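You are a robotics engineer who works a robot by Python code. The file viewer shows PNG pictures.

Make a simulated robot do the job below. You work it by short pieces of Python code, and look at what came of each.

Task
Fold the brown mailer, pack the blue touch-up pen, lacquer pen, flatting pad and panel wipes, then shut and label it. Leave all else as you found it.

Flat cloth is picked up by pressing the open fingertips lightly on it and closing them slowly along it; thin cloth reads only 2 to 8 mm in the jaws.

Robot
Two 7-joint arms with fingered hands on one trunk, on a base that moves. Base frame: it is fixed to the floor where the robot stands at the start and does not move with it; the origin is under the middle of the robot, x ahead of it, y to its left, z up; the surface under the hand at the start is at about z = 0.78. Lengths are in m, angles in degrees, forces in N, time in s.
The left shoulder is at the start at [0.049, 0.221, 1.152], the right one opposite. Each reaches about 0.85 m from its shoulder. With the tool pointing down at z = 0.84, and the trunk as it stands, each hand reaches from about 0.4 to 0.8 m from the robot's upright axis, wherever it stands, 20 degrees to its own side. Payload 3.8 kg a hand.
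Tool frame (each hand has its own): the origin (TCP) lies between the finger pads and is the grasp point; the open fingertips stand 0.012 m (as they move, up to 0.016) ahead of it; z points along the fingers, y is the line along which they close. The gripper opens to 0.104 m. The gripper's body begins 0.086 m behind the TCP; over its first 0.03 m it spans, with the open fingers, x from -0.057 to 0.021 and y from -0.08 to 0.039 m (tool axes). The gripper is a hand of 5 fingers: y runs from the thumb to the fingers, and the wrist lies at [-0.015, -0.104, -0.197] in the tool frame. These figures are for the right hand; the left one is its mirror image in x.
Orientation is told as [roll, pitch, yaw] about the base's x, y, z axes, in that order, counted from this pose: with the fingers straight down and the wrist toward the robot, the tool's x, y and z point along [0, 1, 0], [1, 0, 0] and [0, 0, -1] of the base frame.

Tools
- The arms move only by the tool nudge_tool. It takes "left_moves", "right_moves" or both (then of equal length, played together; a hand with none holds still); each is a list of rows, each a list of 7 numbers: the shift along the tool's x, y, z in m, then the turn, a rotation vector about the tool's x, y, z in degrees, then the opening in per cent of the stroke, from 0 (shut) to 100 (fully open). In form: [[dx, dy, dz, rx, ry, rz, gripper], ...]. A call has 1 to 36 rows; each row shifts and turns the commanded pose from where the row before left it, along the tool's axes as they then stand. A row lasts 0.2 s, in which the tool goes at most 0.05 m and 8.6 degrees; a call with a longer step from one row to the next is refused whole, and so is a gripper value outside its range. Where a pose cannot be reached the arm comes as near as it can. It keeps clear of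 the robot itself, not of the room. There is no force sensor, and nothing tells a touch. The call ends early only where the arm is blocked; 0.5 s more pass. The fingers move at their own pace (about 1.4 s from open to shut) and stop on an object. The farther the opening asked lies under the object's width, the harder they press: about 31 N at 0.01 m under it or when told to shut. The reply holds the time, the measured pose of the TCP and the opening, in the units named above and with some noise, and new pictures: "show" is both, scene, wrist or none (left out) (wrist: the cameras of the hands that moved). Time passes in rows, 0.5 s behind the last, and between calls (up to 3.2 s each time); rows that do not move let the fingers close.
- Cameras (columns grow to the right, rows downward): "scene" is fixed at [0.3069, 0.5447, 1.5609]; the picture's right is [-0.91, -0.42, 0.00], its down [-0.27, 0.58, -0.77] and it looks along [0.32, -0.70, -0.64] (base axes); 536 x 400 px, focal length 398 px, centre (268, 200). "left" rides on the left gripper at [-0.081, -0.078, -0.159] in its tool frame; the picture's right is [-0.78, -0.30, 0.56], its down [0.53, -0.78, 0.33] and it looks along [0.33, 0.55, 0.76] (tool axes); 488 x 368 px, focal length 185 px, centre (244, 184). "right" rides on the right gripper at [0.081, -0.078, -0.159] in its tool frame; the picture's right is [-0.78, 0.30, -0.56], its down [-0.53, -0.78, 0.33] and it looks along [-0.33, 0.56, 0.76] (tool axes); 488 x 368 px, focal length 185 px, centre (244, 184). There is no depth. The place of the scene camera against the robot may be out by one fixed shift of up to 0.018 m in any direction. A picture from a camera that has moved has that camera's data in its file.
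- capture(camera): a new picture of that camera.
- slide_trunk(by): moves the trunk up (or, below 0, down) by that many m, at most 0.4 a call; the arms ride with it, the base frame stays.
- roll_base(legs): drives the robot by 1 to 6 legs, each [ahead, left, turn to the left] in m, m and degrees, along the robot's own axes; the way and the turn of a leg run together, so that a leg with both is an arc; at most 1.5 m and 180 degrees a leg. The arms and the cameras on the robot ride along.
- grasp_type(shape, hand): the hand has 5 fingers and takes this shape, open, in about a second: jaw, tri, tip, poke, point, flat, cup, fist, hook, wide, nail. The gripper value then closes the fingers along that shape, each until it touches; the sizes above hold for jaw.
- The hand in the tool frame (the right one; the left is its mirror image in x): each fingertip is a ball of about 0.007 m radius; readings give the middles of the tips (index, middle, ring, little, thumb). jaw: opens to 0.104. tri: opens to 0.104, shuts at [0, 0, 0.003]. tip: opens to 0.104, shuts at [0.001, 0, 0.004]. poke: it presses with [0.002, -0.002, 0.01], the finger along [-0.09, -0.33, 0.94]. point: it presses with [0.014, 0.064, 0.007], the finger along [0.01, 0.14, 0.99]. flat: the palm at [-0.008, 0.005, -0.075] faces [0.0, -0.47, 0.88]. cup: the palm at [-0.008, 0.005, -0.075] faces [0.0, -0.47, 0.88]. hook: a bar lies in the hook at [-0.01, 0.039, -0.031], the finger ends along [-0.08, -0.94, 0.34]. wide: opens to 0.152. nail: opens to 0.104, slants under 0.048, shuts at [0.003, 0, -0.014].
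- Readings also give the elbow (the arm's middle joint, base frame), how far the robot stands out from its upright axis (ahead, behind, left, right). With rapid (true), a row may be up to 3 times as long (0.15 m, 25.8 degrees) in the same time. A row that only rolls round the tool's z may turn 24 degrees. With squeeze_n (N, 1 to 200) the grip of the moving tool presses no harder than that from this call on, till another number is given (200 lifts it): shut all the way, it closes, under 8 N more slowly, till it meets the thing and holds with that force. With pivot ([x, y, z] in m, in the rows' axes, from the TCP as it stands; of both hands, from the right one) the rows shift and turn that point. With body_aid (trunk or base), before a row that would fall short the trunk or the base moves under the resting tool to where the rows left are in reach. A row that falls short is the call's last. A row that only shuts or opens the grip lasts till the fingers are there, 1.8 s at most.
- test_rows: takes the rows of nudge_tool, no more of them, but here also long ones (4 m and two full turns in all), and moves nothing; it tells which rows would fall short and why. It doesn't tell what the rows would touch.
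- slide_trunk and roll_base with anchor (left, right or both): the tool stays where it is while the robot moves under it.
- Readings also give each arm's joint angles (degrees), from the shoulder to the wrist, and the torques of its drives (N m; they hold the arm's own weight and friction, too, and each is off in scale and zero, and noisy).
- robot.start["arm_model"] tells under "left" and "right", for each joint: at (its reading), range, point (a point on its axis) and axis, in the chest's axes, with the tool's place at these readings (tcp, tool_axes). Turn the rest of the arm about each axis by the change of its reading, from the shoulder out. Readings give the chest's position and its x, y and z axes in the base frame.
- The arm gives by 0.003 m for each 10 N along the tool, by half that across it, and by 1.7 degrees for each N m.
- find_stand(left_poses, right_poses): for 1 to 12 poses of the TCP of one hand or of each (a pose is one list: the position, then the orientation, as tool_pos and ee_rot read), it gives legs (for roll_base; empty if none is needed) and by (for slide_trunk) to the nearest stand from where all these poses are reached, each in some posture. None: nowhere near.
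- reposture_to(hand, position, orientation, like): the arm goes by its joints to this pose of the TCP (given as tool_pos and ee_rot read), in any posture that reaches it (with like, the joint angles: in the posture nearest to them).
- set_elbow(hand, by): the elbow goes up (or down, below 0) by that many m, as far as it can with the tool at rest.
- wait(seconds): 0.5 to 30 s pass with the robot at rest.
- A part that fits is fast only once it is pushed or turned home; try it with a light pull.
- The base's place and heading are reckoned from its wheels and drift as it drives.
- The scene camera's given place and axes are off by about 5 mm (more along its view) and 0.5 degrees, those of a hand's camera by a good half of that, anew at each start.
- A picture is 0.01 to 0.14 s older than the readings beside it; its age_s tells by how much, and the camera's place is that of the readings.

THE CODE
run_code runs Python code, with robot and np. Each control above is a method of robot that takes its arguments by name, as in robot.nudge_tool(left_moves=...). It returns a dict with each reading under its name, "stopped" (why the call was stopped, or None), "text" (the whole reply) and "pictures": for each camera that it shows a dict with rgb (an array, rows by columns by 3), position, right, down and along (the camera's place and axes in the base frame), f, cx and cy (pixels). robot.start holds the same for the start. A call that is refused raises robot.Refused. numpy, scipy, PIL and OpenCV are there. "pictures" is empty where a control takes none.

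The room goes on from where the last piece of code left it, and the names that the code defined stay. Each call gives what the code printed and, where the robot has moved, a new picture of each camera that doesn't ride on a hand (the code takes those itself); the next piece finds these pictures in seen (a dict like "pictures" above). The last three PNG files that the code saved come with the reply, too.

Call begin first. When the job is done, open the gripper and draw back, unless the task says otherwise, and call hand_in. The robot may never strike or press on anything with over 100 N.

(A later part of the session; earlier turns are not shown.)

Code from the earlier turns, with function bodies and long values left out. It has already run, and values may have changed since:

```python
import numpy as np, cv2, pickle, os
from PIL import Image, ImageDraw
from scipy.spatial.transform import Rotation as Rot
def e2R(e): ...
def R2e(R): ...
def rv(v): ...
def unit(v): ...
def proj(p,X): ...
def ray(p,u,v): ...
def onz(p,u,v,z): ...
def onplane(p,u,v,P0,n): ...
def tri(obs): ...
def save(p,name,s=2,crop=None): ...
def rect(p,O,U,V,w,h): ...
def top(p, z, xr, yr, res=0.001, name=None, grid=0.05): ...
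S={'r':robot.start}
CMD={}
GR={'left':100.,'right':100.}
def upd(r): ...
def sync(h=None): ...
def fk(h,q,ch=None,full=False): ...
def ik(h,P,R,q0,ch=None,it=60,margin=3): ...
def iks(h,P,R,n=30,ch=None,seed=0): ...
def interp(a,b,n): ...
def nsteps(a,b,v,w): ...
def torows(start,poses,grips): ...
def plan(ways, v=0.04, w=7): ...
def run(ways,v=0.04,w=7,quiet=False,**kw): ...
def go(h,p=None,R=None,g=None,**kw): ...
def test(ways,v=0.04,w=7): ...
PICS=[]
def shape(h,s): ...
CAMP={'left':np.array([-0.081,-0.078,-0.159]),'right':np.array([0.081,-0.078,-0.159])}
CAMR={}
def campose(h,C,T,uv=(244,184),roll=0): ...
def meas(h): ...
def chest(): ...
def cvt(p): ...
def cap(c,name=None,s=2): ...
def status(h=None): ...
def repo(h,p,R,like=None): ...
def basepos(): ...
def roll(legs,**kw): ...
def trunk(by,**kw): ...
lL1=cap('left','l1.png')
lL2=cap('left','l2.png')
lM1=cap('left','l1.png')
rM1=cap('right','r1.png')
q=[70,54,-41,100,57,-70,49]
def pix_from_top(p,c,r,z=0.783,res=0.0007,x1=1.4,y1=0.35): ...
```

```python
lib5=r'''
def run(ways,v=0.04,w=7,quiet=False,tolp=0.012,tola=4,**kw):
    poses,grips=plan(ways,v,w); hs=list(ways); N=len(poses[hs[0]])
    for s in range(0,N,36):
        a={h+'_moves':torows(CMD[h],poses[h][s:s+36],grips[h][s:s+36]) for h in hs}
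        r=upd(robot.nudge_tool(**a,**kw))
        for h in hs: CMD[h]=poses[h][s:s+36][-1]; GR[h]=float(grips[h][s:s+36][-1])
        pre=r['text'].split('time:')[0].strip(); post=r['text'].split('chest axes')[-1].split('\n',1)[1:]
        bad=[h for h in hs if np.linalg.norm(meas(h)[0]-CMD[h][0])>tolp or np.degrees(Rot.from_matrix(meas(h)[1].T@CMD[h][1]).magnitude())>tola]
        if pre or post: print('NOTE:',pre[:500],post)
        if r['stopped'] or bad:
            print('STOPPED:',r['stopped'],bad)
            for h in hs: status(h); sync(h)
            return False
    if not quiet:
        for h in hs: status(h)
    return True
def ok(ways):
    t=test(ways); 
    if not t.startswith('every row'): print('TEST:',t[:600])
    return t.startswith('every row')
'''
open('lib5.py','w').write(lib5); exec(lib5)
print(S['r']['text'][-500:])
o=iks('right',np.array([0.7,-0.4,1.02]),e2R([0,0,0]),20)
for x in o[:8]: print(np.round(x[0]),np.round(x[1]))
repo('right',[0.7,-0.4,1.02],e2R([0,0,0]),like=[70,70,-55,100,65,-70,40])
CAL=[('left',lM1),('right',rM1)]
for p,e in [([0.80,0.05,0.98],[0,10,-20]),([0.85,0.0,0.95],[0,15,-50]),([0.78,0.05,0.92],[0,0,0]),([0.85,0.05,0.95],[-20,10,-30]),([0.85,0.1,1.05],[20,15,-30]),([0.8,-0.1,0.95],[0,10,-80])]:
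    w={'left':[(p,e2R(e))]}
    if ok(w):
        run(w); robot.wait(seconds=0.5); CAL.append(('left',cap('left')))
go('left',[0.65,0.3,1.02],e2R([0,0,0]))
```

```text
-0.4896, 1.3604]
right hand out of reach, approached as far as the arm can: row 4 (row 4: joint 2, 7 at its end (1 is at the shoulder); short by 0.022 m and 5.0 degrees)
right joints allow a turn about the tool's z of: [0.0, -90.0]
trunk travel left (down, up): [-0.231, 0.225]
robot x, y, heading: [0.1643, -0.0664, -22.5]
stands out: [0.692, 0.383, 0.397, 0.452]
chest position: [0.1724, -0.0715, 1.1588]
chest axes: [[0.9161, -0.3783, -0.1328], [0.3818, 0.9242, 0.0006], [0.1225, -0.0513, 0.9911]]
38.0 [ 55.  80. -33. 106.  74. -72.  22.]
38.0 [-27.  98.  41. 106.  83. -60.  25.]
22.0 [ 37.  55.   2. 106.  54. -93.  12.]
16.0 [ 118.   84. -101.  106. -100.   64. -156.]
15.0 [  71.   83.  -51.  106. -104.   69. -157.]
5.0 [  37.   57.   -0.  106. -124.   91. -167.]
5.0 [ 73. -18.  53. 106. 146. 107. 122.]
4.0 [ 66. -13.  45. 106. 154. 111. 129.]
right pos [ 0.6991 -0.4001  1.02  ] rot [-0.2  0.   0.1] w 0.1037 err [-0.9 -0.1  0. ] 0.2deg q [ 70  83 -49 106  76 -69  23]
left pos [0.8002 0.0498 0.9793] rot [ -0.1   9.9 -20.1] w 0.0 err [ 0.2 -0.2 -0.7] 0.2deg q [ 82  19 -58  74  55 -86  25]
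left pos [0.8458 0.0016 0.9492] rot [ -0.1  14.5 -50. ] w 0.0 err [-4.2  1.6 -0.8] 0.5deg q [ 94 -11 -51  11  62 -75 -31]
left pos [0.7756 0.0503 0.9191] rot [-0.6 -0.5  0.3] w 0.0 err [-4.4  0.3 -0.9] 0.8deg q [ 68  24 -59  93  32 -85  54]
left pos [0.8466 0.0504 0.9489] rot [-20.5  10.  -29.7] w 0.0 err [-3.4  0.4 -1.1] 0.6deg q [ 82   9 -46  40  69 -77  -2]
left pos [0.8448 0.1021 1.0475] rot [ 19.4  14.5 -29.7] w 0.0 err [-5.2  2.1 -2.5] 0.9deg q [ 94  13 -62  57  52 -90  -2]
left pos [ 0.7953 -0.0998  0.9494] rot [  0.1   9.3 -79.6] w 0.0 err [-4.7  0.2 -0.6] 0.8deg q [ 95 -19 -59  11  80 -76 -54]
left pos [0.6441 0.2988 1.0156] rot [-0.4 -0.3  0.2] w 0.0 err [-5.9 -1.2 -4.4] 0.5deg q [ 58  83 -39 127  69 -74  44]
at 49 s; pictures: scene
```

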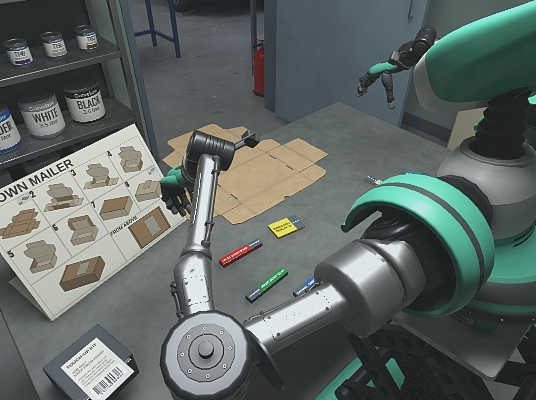

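```python
lib5=r'''
STD=('time','left_','right_','trunk travel','robot x','stands out','chest ','left joints allow','right joints allow')
def notes(r): return [l for l in r['text'].split('\n') if l.strip() and not l.startswith(STD)]
def run(ways,v=0.04,w=7,quiet=False,tolp=0.015,tola=5,**kw):
    poses,grips=plan(ways,v,w); hs=list(ways); N=len(poses[hs[0]])
    for s in range(0,N,36):
        a={h+'_moves':torows(CMD[h],poses[h][s:s+36],grips[h][s:s+36]) for h in hs}
        r=upd(robot.nudge_tool(**a,**kw))
        for h in hs: CMD[h]=poses[h][s:s+36][-1]; GR[h]=float(grips[h][s:s+36][-1])
        nt=notes(r)
        bad=[h for h in hs if np.linalg.norm(meas(h)[0]-CMD[h][0])>tolp or np.degrees(Rot.from_matrix(meas(h)[1].T@CMD[h][1]).magnitude())>tola]
        if nt: print('NOTE:',nt)
        if r['stopped'] or bad or any('out of reach' in l for l in nt):
            print('STOPPED:',r['stopped'],bad,'chunk',s,'of',N)
            for h in hs: status(h); sync(h)
            return False
    if not quiet:
        for h in hs: status(h)
    return True
def wait(s=0.5): return upd(robot.wait(seconds=s))
def settle(hs=('left','right'),n=3):
    acc={h:[] for h in hs}
    for i in range(n):
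        wait(0.5)
        for h in hs: acc[h].append(meas(h))
    out={h:(np.mean([a[0] for a in acc[h]],0),Rot.from_matrix(np.array([a[1] for a in acc[h]])).mean().as_matrix()) for h in hs}
    return out
def resync(*hs):
    o=settle(hs or ('left','right'))
    for h in o: CMD[h]=o[h]
'''
open('lib5b.py','w').write(lib5); exec(lib5)
for i in range(5):
    wait(0.5); print(meas('left')[0],R2e(meas('left')[1]),meas('right')[0],S['r']['robot x, y, heading'])
resync()
go('right',None,None,0)
for p,e in [([0.80,-0.2,0.98],[0,10,20]),([0.82,-0.15,0.95],[0,15,45]),([0.78,-0.2,0.92],[0,0,0]),([0.83,-0.2,0.95],[20,10,30]),([0.83,-0.25,1.03],[-20,15,30]),([0.78,-0.07,0.95],[0,10,75]),([0.78,-0.3,0.9],[0,0,30])]:
    w={'right':[(p,e2R(e))]}
    if ok(w):
        run(w); wait(); CAL.append(('right',cap('right')))
go('right',[0.65,-0.4,1.02],e2R([0,0,0]))
sc0=cap('scene')
ims=[np.array(top(p,0.785,(0.6,1.3),(-0.4,0.3),0.002,grid=0.1)) for h,p in CAL]
while len(ims)%5: ims.append(ims[0]*0)
Image.fromarray(np.vstack([np.hstack(ims[i:i+5]) for i in range(0,len(ims),5)])).save('m.png')
```

```text
[0.6447 0.2986 1.0158] [-0.3 -0.2  0.2] [ 0.7    -0.3994  1.0208] [0.1642, -0.0663, -22.5]
[0.6435 0.2977 1.0164] [-0.2 -0.2  0.2] [ 0.7002 -0.3995  1.0207] [0.1642, -0.0663, -22.5]
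[0.6435 0.2977 1.0163] [-0.2 -0.2  0.2] [ 0.7002 -0.3995  1.0206] [0.1643, -0.0663, -22.5]
[0.6435 0.2977 1.0163] [-0.2 -0.1  0.2] [ 0.7002 -0.3996  1.0206] [0.1643, -0.0663, -22.5]
[0.6435 0.2977 1.0163] [-0.2 -0.2  0.2] [ 0.7002 -0.3996  1.0206] [0.1643, -0.0663, -22.5]
right pos [ 0.7002 -0.3996  1.0206] rot [-0.4 -0.1 -0. ] w 0.0001 err [ 0. -0.  0.] 0.0deg q [ 69  83 -50 106  76 -68  23]
right pos [ 0.7988 -0.2028  0.9802] rot [ 0.6 10.  20. ] w 0.0001 err [-1.2 -2.8  0.2] 0.6deg q [ 80  40 -58  79  67 -81  13]
right pos [ 0.8198 -0.1495  0.9504] rot [ 0.5 15.2 44.9] w 0.0001 err [-0.2  0.5  0.4] 0.6deg q [ 84  25 -60  58  73 -82 -17]
right pos [ 0.7808 -0.1999  0.922 ] rot [ 0.4 -0.3 -0.2] w 0.0001 err [0.8 0.1 2. ] 0.5deg q [ 69  48 -60  99  47 -73  46]
right pos [ 0.8291 -0.2011  0.9512] rot [20.8  9.9 30.3] w 0.0001 err [-0.9 -1.1  1.2] 0.8deg q [ 81  30 -52  49  85 -80 -10]
right pos [ 0.8285 -0.2494  1.0302] rot [-19.6  14.7  30.2] w 0.0001 err [-1.5  0.6  0.2] 0.5deg q [ 92  36 -66  71  62 -85  -9]
right pos [ 0.7804 -0.0699  0.9511] rot [ 0.2  9.7 75.2] w 0.0001 err [0.4 0.1 1.1] 0.4deg q [ 82  22 -61  64  84 -82 -39]
right pos [ 0.78   -0.2998  0.8986] rot [ 0.4 -0.5 29.9] w 0.0001 err [ 0.   0.2 -1.4] 0.6deg q [ 64  58 -53  86  79 -58 -10]
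right pos [ 0.6506 -0.3972  1.0171] rot [ 0.4 -0.1 -0.1] w 0.0001 err [ 0.6  2.8 -2.9] 0.4deg q [ 61  95 -46 117  81 -62  26]
at 78 s; pictures: scene, m.png
```

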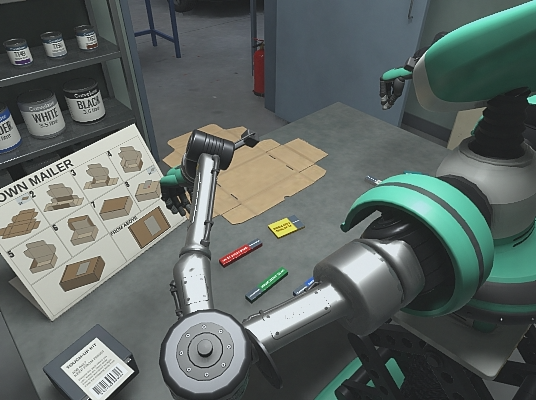

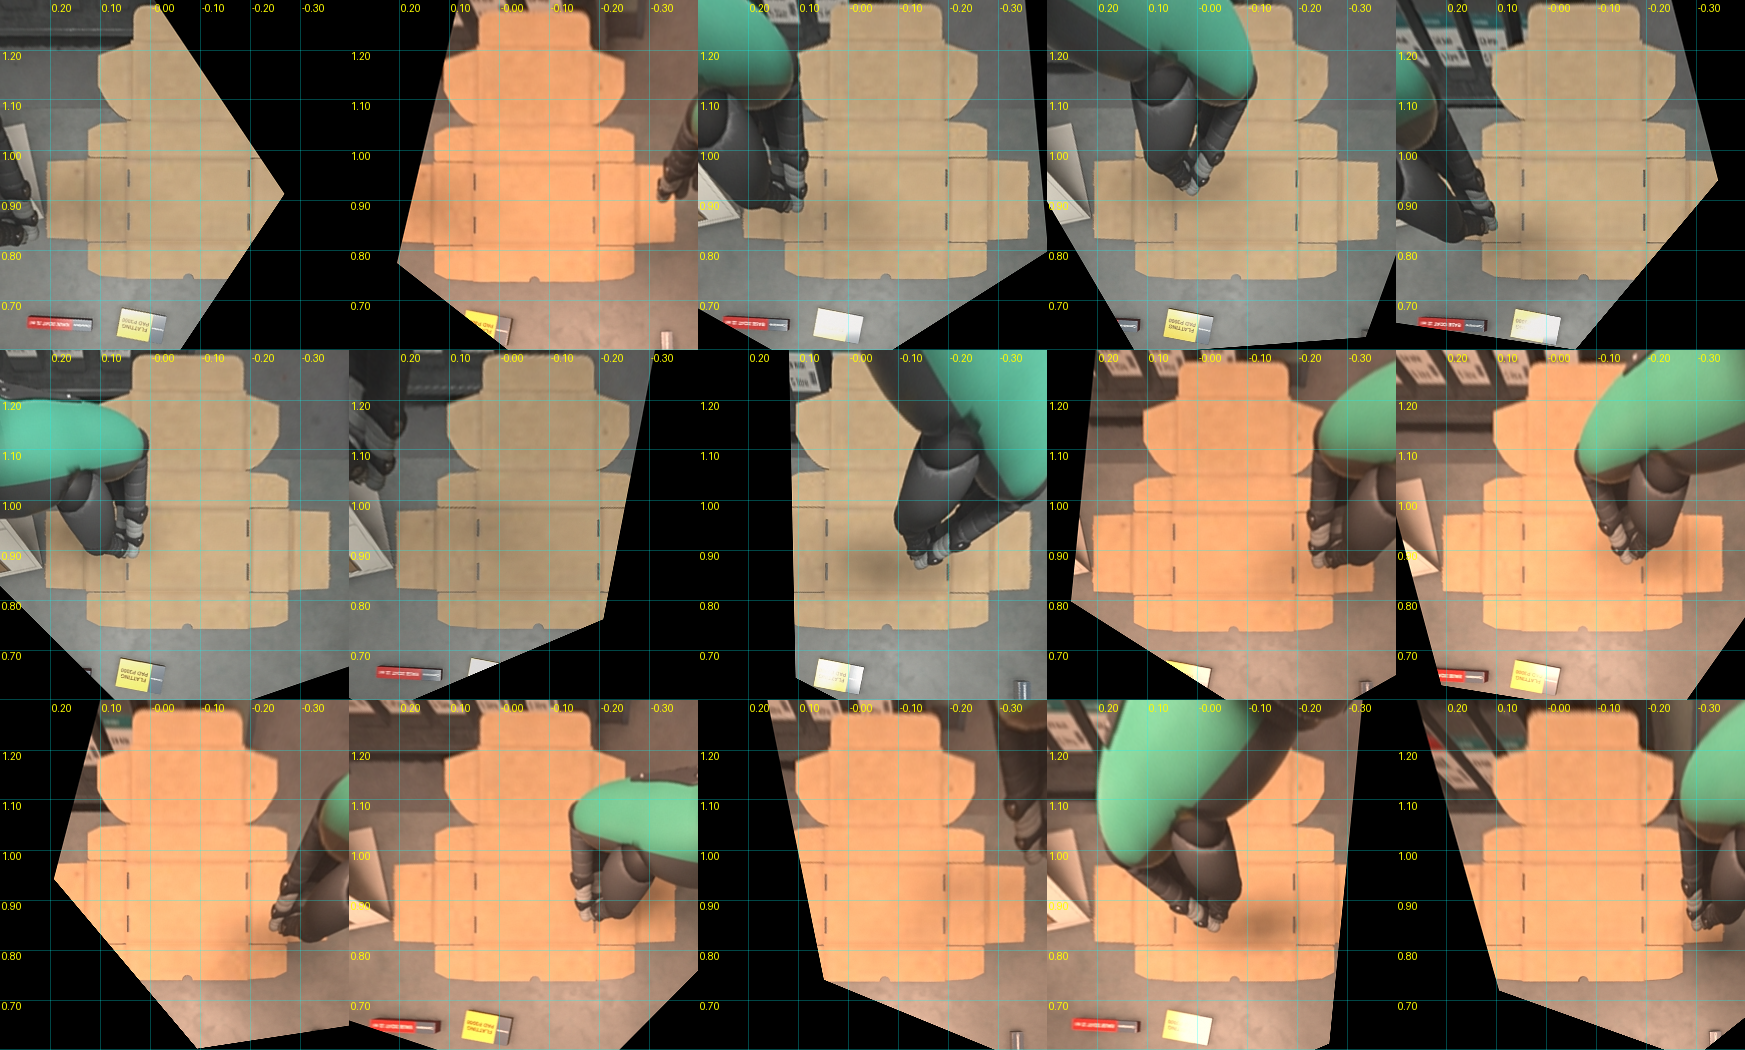

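```python
from scipy.optimize import least_squares
res=0.0007; X1,Y1=1.35,0.3
def rtop(p,z=0.785): return rect(p,[X1,Y1,z],[0,-res,0],[-res,0,0],1000,1000)
def feat(im):
    f=im.astype(np.float32); g=f[...,0]-0.75*f[...,2]
    return cv2.GaussianBlur(g,(0,0),1.5)
ref=rtop(CAL[6][1]); ref2=rtop(CAL[2][1])
c0=-0.076
FP=[(0.857,c0+0.12),(0.945,c0+0.12),(0.857,c0-0.12),(0.945,c0-0.12),(0.748,c0),(0.76,c0+0.2),(0.76,c0-0.2),(1.045,c0+0.2),(1.045,c0-0.2),(0.82,c0+0.2),(0.82,c0-0.2),(0.985,c0+0.2),(0.985,c0-0.2),(0.825,c0-0.283),(0.98,c0-0.283),(0.825,c0+0.283),(0.98,c0+0.283),(1.06,c0+0.125),(1.06,c0-0.125),(1.19,c0+0.18),(1.19,c0-0.18),(1.215,c0+0.115),(1.215,c0-0.115)]
hw=32; sw=30
allp=CAL+[('scene',sc0)]
FT=[feat(rtop(p)) for h,p in allp]
OBS=[]
for k,(u,v) in enumerate(FP):
    r=int((X1-u)/res); c=int((Y1-v)/res)
    src=FT[6] if v>c0-0.1 else FT[2]
    T=src[r-hw:r+hw+1,c-hw:c+hw+1]
    for i,(h,p) in enumerate(allp):
        W=FT[i][r-hw-sw:r+hw+sw+1,c-hw-sw:c+hw+sw+1]
        m=cv2.matchTemplate(W,T,cv2.TM_CCOEFF_NORMED); _,mx,_,(a,b)=cv2.minMaxLoc(m)
        if mx>(0.72 if k<4 else 0.93) and 0<a<2*sw and 0<b<2*sw:
            da=0.5*(m[b,a-1]-m[b,a+1])/(m[b,a-1]-2*m[b,a]+m[b,a+1]); db=0.5*(m[b-1,a]-m[b+1,a])/(m[b-1,a]-2*m[b,a]+m[b+1,a])
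            X=np.array([X1-(r+b+db-sw)*res,Y1-(c+a+da-sw)*res,0.785]); uv=proj(p,X)
            OBS.append((i,k,uv))
print(len(OBS),np.bincount([o[0] for o in OBS]),np.bincount([o[1] for o in OBS]))
def corr(p,x):
    A=np.array([p['right'],p['down'],p['along']]).T; q=dict(p)
    q['position']=p['position']+A@x[:3]; B=A@Rot.from_rotvec(x[3:6]).as_matrix()
    q['right'],q['down'],q['along']=B.T; return q
ci={'left':0,'right':1,'scene':2}; NP=len(FP); NI=len(allp)
def resid(x):
    cams=x[:18].reshape(3,6); pts=x[18:18+3*NP].reshape(-1,3); per=x[18+3*NP:].reshape(-1,6)
    ps=[corr(p,cams[ci[h]]+per[i]) for i,(h,p) in enumerate(allp)]
    e=[(proj(ps[i],pts[k])-uv)/0.3 for i,k,uv in OBS]
    return np.r_[np.ravel(e),(cams[:2]/[.003,.003,.003,.006,.006,.006]).ravel(),cams[2]/[.012,.012,.012,.01,.01,.01],(per/[.0005,.0005,.0005,.002,.002,.002]).ravel(),(pts[:,2]-pts[:,2].mean())/0.003]
x0=np.r_[np.zeros(18),np.array([[u,v,0.785] for u,v in FP]).ravel(),np.zeros(6*NI)]
sol=least_squares(resid,x0,loss='soft_l1',x_scale=0.001,max_nfev=30)
cams=sol.x[:18].reshape(3,6); pts=sol.x[18:18+3*NP].reshape(-1,3)
print(cams*[1000,1000,1000,57.3,57.3,57.3]); print(pts); e=resid(sol.x)[:2*len(OBS)]*0.3; print(np.median(np.abs(e)),np.percentile(np.abs(e),90))
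print(sol.x[18+3*NP:].reshape(-1,6)*[1000,1000,1000,57.3,57.3,57.3])
```

```text
261 [14 19 20 17 15 18 18 13 20 17 14 17 17 12 17 13] [16 12 15 13 16 13 12  9 11 10 11  8  8 11  7  9  8 12 11 12 12 14 11]
[[ 4.1297  3.1695  3.2957  0.1953  0.1218  0.1138]
 [-0.0015  0.3556 -0.2739 -0.2682  0.3549  0.1624]
 [ 6.4648  2.1159  8.9189  0.2969 -0.3885 -0.4638]]
[[ 0.8531  0.0456  0.7837]
 [ 0.9403  0.0449  0.7842]
 [ 0.852  -0.1947  0.784 ]
 [ 0.9384 -0.1948  0.7845]
 [ 0.7441 -0.0731  0.7842]
 [ 0.7577  0.1249  0.7842]
 [ 0.756  -0.2726  0.7846]
 [ 1.0387  0.1227  0.7852]
 [ 1.0365 -0.2731  0.7854]
 [ 0.8165  0.1247  0.7844]
 [ 0.815  -0.2732  0.7844]
 [ 0.9799  0.1233  0.7846]
 [ 0.9776 -0.2735  0.7848]
 [ 0.8192 -0.3548  0.7851]
 [ 0.9724 -0.3554  0.7852]
 [ 0.8217  0.2067  0.7845]
 [ 0.9754  0.2059  0.7844]
 [ 1.0536  0.0494  0.7844]
 [ 1.0516 -0.1999  0.7848]
 [ 1.18    0.1014  0.786 ]
 [ 1.18   -0.2547  0.7847]
 [ 1.2057  0.0389  0.785 ]
 [ 1.206  -0.1911  0.784 ]]
0.06485502139440769 0.21848987628155786
[[-0.3514  0.1965  0.0407 -0.0375 -0.0866  0.0721]
 [ 0.5161 -0.0671  0.4392 -0.074   0.085   0.0157]
 [ 0.3953 -0.2031  0.2829  0.0053  0.0271  0.014 ]
 [-0.2497  0.0975 -0.2803 -0.0131 -0.0566 -0.0479]
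 [ 0.054  -0.3076  0.4341  0.0517 -0.0026  0.0072]
 [ 0.4108 -0.0932 -0.022   0.0035  0.0444 -0.0074]
 [ 0.0206  0.1885 -0.5396  0.1036  0.0218  0.0645]
 [-0.1275  0.1543  0.0813 -0.0794  0.0503 -0.0985]
 [ 0.1755 -0.0751  0.2254  0.0022  0.0496  0.071 ]
 [-0.4381 -0.0095  0.121  -0.0209  0.0042 -0.0097]
 [-0.253   0.0198 -0.5058  0.0355 -0.1348 -0.0472]
 [ 0.1943  0.209  -0.4534 -0.0288  0.1121 -0.0664]
 [ 0.2058  0.1749 -0.7207  0.0133  0.0002 -0.0477]
 [-0.2017 -0.067   1.364   0.0287 -0.0451  0.0763]
 [-0.1617 -0.1586 -0.0279  0.0102 -0.0446  0.0328]
 [ 0.0099  0.0036  0.0124  0.0106 -0.0129 -0.0145]]
at 78 s; pictures: none, as the robot has not moved
```

```python
CC={h:cams[ci[h]].copy() for h in ci}
def cap(c,name=None,s=2):
    p=corr(cvt(robot.capture(camera=c)['pictures'][c]),CC[c]); PICS.append((c,p))
    if name: save(p,name,s)
    return p
per=sol.x[18+3*NP:].reshape(-1,6)
ps=[corr(p,cams[ci[h]]+per[i]) for i,(h,p) in enumerate(allp)]
for h in ['left','right']:
    B=CAMR[h]@Rot.from_rotvec(CC[h][3:]).as_matrix(); CAMP[h]=CAMP[h]+CAMR[h]@CC[h][:3]; CAMR[h]=B
# blank frame
sl=pts[:4,:2]; bcen=sl.mean(0); dv=(sl[0]+sl[1]-sl[2]-sl[3]); ang=np.degrees(np.arctan2(-dv[0],dv[1])); print(bcen,ang)
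Rb=rv([0,0,ang]); res=0.0004
O=np.r_[bcen,0.7843]+Rb@[0.42,0.3,0]
ims=[]
for i in [0,2,3,4,5,6,7]:
    im=rect(ps[i],O,Rb@[0,-res,0],Rb@[-res,0,0],1500,1500).astype(np.float32); 
    m=(im[...,0]-im[...,2]>-5)&(im[...,0]>75)&(im[...,1]<im[...,0]+8)
    im/=np.median(im[...,0][im[...,0]-im[...,2]>30])/200
    im[~m]=np.nan; ims.append(im)
import warnings; warnings.simplefilter('ignore')
M=np.nan_to_num(np.nanmedian(ims,0)); im=Image.fromarray(np.clip((M-60)*1.5,0,255).astype(np.uint8)); d=ImageDraw.Draw(im)
for k in range(0,1500,25):
    d.line([(k,0),(k,8 if k%125 else 20)],fill='cyan'); d.line([(0,k),(8 if k%125 else 20,k)],fill='cyan')
im.save('blank.png')
```

```text
[ 0.896  -0.0747] -0.35573495077402845
at 78 s; pictures: blank.png
```

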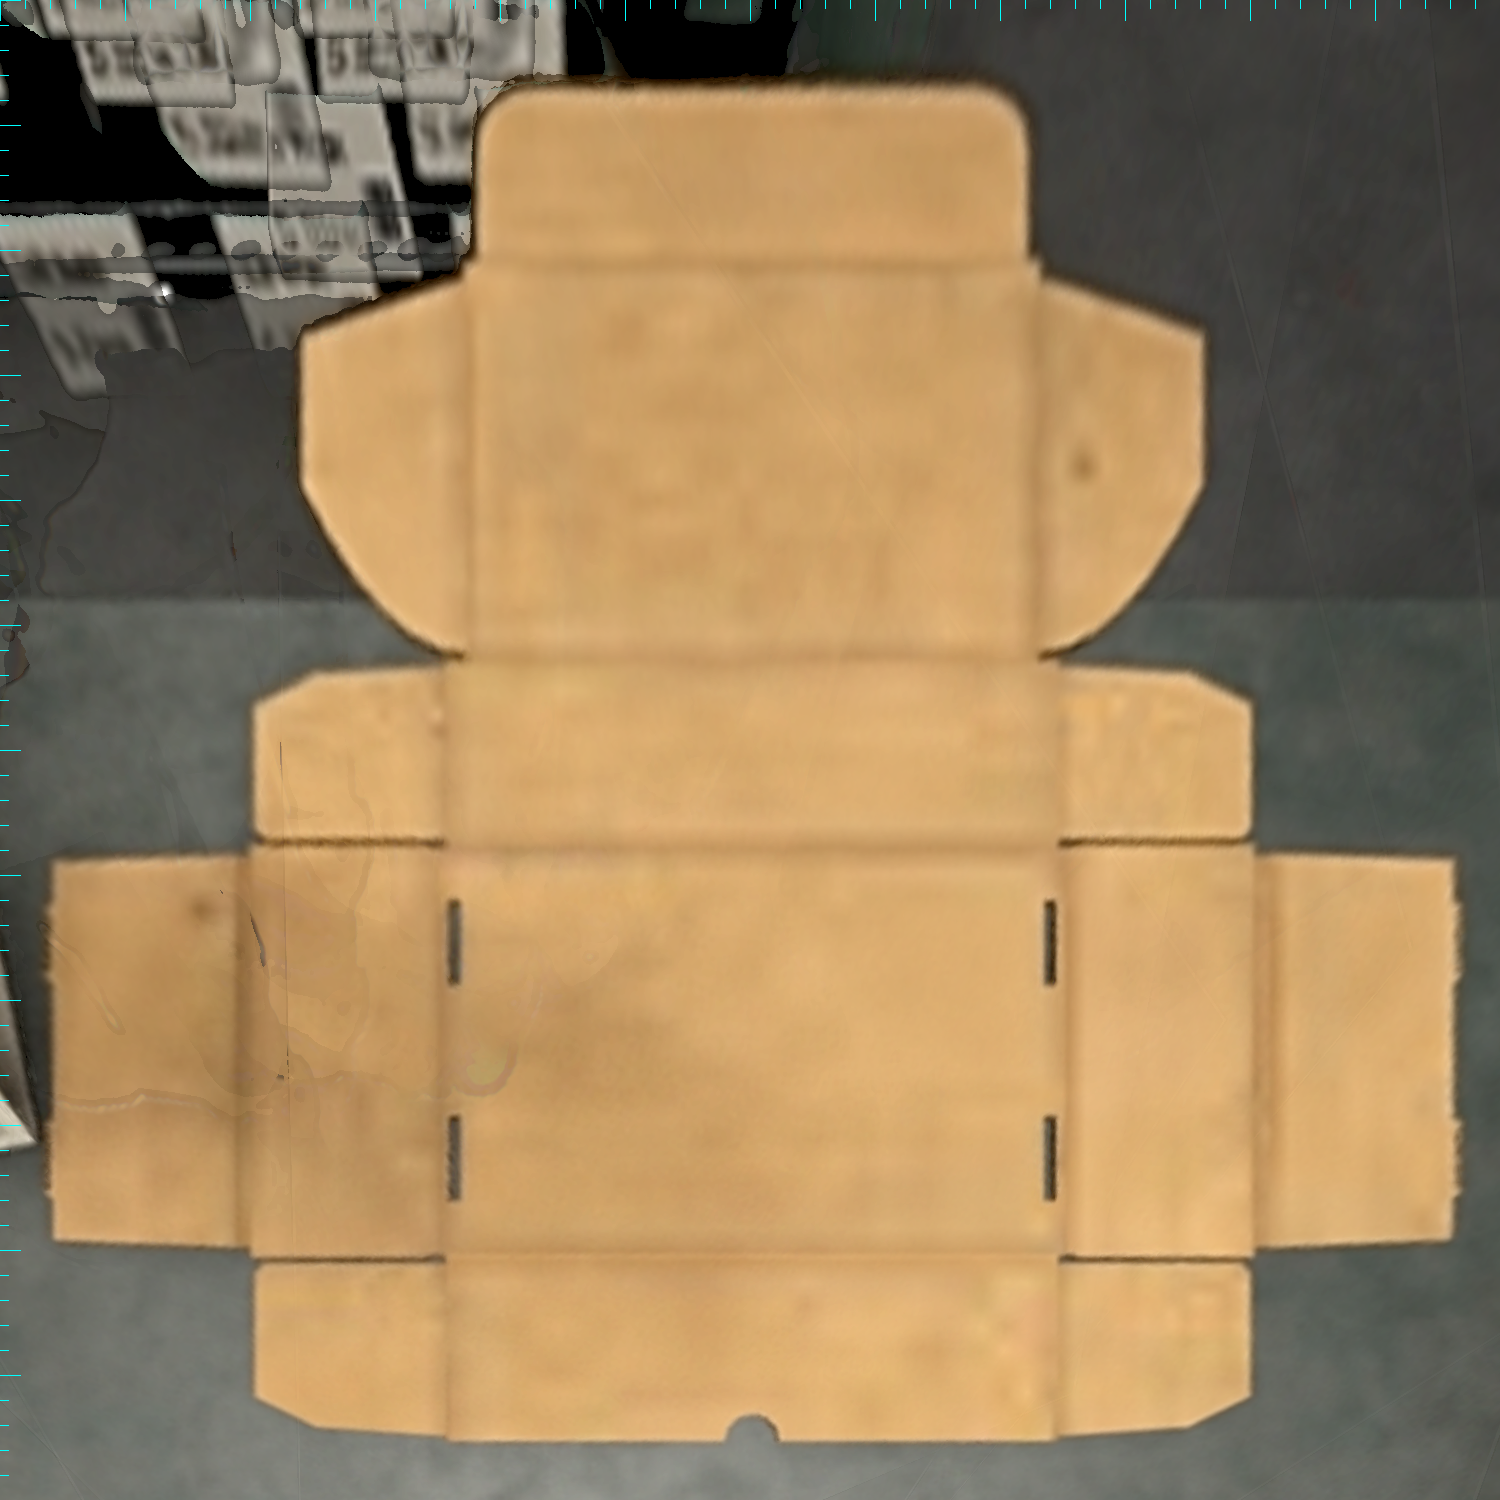

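```python
pl=np.array([0.68,0.2,0.98]); 
go('left',pl,e2R([0,0,0]),100)
best=None
for ro in range(-90,91,15):
    p,R=campose('right',[0.64,-0.14,1.06],[0.64,0.2,1.06],(200,110),ro)
    o=iks('right',p,R,4)
    print(ro,p,np.round(R2e(R)),(np.round(o[0][0]),np.round(o[0][1])) if o else None)
```

```text
left pos [0.6822 0.2017 0.9825] rot [-0.2  0.2  0.3] w 0.0343 err [2.2 1.7 2.5] 0.4deg q [ 62  58 -46 122  51 -87  51]
-90 [0.7418 0.0224 1.0969] [-64. -26. 127.] (np.float64(42.0), array([  62.,   36.,  -44.,   95.,  122.,  -46., -108.]))
-75 [0.7479 0.0224 1.0693] [-49. -34. 119.] (np.float64(42.0), array([ 62.,  33., -45.,  90., 122., -50., -96.]))
-60 [0.7466 0.0224 1.041 ] [-32. -40. 109.] (np.float64(41.0), array([ 63.,  32., -46.,  85., 123., -53., -86.]))
-45 [0.738  0.0224 1.0141] [-13. -43.  96.] (np.float64(39.0), array([ 62.,  31., -48.,  81., 125., -56., -75.]))
-30 [0.7228 0.0224 0.9903] [  8. -43.  81.] (np.float64(37.0), array([ 61.,  30., -50.,  78., 127., -58., -65.]))
-15 [0.702  0.0224 0.9712] [ 27. -39.  69.] (np.float64(35.0), array([ 60.,  31., -52.,  78., 129., -59., -54.]))
0 [0.6769 0.0224 0.9582] [ 44. -32.  59.] (np.float64(32.0), array([ 58.,  32., -53.,  79., 132., -60., -43.]))
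15 [0.6493 0.0224 0.9521] [ 58. -24.  52.] (np.float64(30.0), array([ 55.,  34., -54.,  82., 134., -60., -31.]))
30 [0.621  0.0224 0.9534] [ 70. -14.  48.] (np.float64(28.0), array([ 52.,  36., -55.,  86., 136., -60., -18.]))
45 [0.5941 0.0224 0.962 ] [81. -4. 46.] (np.float64(26.0), array([  98.,   40., -121.,   91.,   21.,   52.,  134.]))
60 [0.5703 0.0224 0.9772] [92.  6. 47.] (np.float64(24.0), array([  96.,   44., -119.,   97.,   20.,   51.,  148.]))
75 [0.5512 0.0224 0.998 ] [104.  16.  49.] (np.float64(20.0), array([ 43.,  44., -54., 103., 144., -54.,  22.]))
90 [0.5382 0.0224 1.0231] [116.  26.  53.] (np.float64(19.0), array([ 40.,  47., -52., 109., 145., -51.,  37.]))
at 81 s; pictures: scene
```

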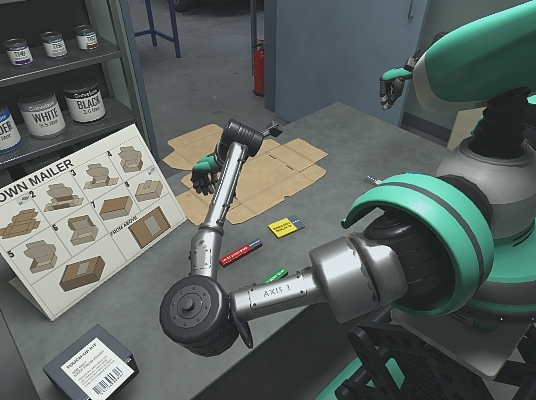

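```python
p,R=campose('right',[0.64,-0.12,1.06],[0.64,0.2,1.06],(200,110),-30)
go('right',p,R)
wait()
HS={}
def sideview(pic,xoff=0.0):
    p,R=meas('left'); res=0.0006
    O=p+R@[xoff,-0.17,-0.24]
    im=Image.fromarray(rect(pic,O,R@[0,res,0],R@[0,0,res],500,450)); d=ImageDraw.Draw(im,'RGBA')
    for y in np.arange(-0.16,0.13,0.02):
        c=(y+0.17)/res; d.line([(c,0),(c,450)],fill=(0,255,255,60 if abs(y)>1e-6 else 160)); d.text((c+1,0),'%d'%round(y*100),fill='yellow')
    for z in np.arange(-0.22,0.03,0.02):
        c=(z+0.24)/res; d.line([(0,c),(500,c)],fill=(0,255,255,60 if abs(z)>1e-6 else 160)); d.text((0,c),'%d'%round(z*100),fill='yellow')
    return im
ims=[]
for sh,g in [('jaw',100),('jaw',40),('jaw',0),('nail',40),('nail',0),('poke',100),('point',100),('flat',100),('hook',100),('wide',100),('tip',30),('fist',100)]:
    if S['r']['left_shape']!=sh: shape('left',sh)
    if g!=GR['left']: go('left',None,None,g,quiet=True)
    wait(); pic=cap('right'); HS[(sh,g)]=(pic,meas('left'),S['r']['left_fingertips'])
    im=sideview(pic); ImageDraw.Draw(im).text((400,20),'%s %d'%(sh,g),fill='white'); ims.append(np.array(im))
    print(sh,g,S['r']['left_gripper_width'],S['r']['left_fingertips'])
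Image.fromarray(np.vstack([np.hstack(ims[0:3]),np.hstack(ims[3:6])])).save('h1.png')
Image.fromarray(np.vstack([np.hstack(ims[6:9]),np.hstack(ims[9:12])])).save('h2.png')
shape('left','jaw');
```

```text
right pos [0.7228 0.0434 0.9926] rot [  8.2 -43.4  81.3] w 0.0001 err [-0.   1.   2.3] 0.4deg q [ 60  27 -47  78 122 -58 -62]
jaw 100 0.0973 [[-0.0054, 0.0586, 0.0027], [0.0106, 0.0577, 0.0039], [0.0282, 0.0596, -0.0001], [0.0435, 0.0558, -0.0191], [-0.0005, -0.0585, 0.0008]]
jaw 40 0.0411 [[-0.0061, 0.0282, 0.0041], [0.0109, 0.0266, 0.0042], [0.0275, 0.0283, 0.002], [0.0419, 0.0295, -0.012], [0.0002, -0.0277, 0.0038]]
jaw 0 0.0002 [[-0.0063, 0.0036, 0.004], [0.0103, 0.0032, 0.004], [0.027, 0.0036, -0.0002], [0.043, 0.0064, -0.0116], [0.0013, 0.0007, -0.0007]]
nail 40 0.0415 [[-0.0002, 0.0273, -0.0144], [0.0094, -0.0041, -0.0473], [0.0242, -0.0075, -0.0554], [0.0365, -0.007, -0.0616], [-0.0014, -0.0291, -0.0148]]
nail 0 0.0 [[-0.0044, 0.003, -0.0138], [0.0083, -0.004, -0.053], [0.0252, -0.0069, -0.0614], [0.0362, -0.0073, -0.0671], [-0.0036, -0.0057, -0.0151]]
poke 100 0.0 [[-0.0019, 0.0006, 0.0026], [0.0091, -0.0037, -0.0472], [0.0259, -0.0073, -0.0562], [0.0363, -0.0087, -0.061], [-0.0066, -0.0028, -0.0411]]
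point 100 0.0961 [[-0.0149, 0.0626, -0.0004], [0.0102, -0.0059, -0.0577], [0.0252, -0.0105, -0.0624], [0.0376, -0.0107, -0.0673], [-0.0184, 0.0305, -0.0276]]
flat 100 0.0001 [[-0.0124, 0.0957, -0.0247], [0.011, 0.1061, -0.0198], [0.0335, 0.0966, -0.0239], [0.0553, 0.0761, -0.0359], [-0.0409, 0.0567, -0.0466]]
hook 100 0.0397 [[-0.0083, 0.0336, -0.018], [0.0102, 0.0381, -0.0101], [0.028, 0.0321, -0.0142], [0.0468, 0.0224, -0.03], [-0.0492, 0.0484, -0.0411]]
wide 100 0.1517 [[-0.0062, 0.083, -0.0142], [0.0116, 0.0832, -0.013], [0.0282, 0.0837, -0.0169], [0.046, 0.0787, -0.0381], [0.0002, -0.0841, -0.0146]]
tip 30 0.0291 [[0.0, 0.0219, 0.0035], [0.0089, -0.0033, -0.0471], [0.0254, -0.0069, -0.0546], [0.0375, -0.008, -0.0611], [0.0002, -0.0242, 0.0024]]
fist 100 0.0001 [[-0.0066, -0.0054, -0.057], [0.0097, -0.0074, -0.0585], [0.0248, -0.0107, -0.0634], [0.0364, -0.0097, -0.0668], [-0.0201, 0.0175, -0.0196]]
at 120 s; pictures: scene, h1.png, h2.png
```

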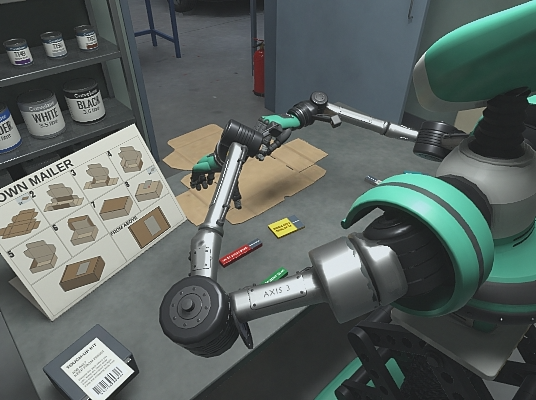

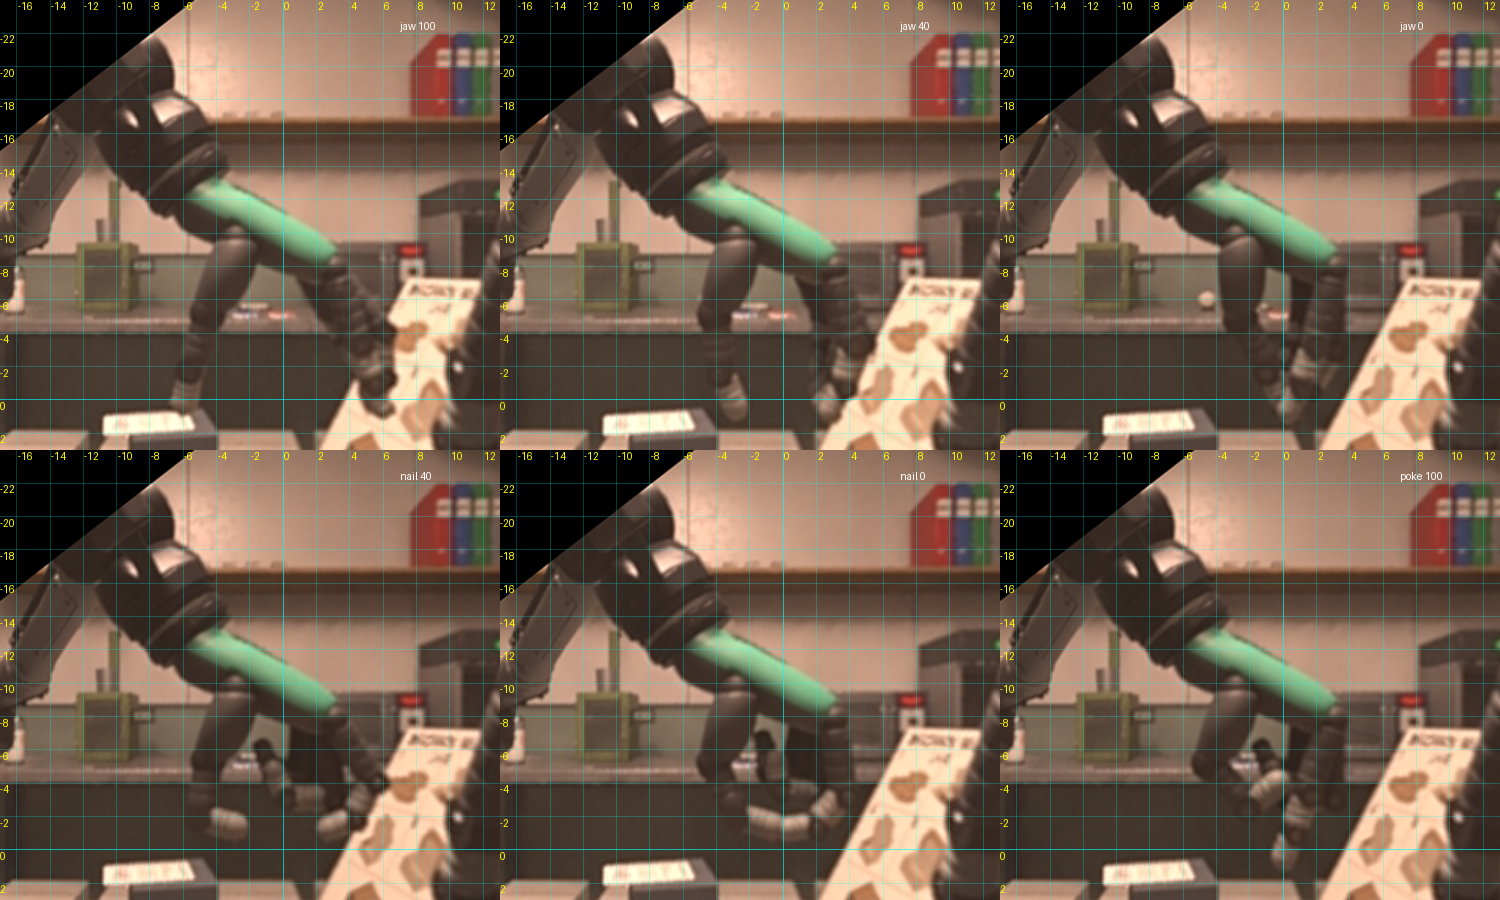

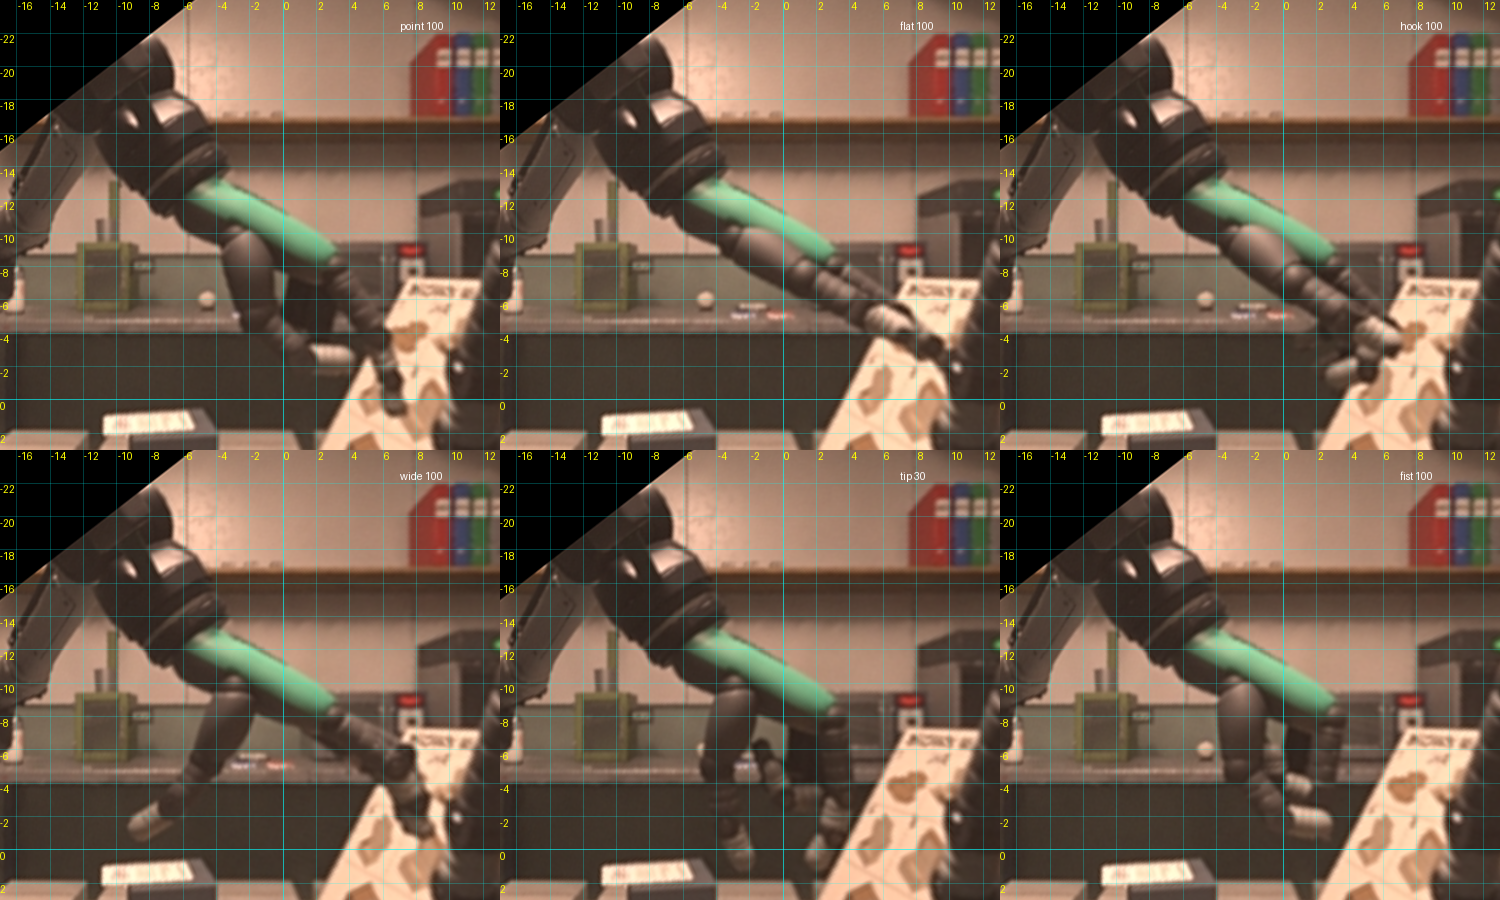

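```python
print('corners',onz(ps[-1],339,102,0.781),onz(ps[-1],483,165,0.781))
go('right',[0.68,-0.2,0.98],e2R([0,0,45]),100)
go('right',[0.66,-0.45,0.93],e2R([0,0,20]),100); wait()
rI1=cap('right')
go('right',[0.62,-0.55,0.93],e2R([0,10,50]),100); wait()
rI2=cap('right','r.png')
top(rI1,0.795,(0.4,0.75),(-0.65,-0.2),0.0005,'t1.png');top(rI2,0.795,(0.4,0.75),(-0.65,-0.2),0.0005,'t2.png');
```

```text
corners [ 1.0717 -0.7157  0.781 ] [ 0.4207 -0.7038  0.781 ]
right pos [ 0.6794 -0.2015  0.9816] rot [ 0.5 -0.1 44.8] w 0.0898 err [-0.6 -1.5  1.6] 0.5deg q [ 73  67 -58 112  87 -65  -3]
right pos [ 0.6595 -0.451   0.9277] rot [ 0.5 -0.1 20.2] w 0.0961 err [-0.5 -1.  -2.3] 0.5deg q [ 59  94 -59 100 102 -47 -18]
right pos [ 0.6189 -0.5486  0.9265] rot [ 0.5  9.5 50.3] w 0.0961 err [-1.1  1.4 -3.5] 0.7deg q [ 62  86 -54  73 113 -78 -66]
at 129 s; pictures: scene, r.png, t1.png, t2.png
```

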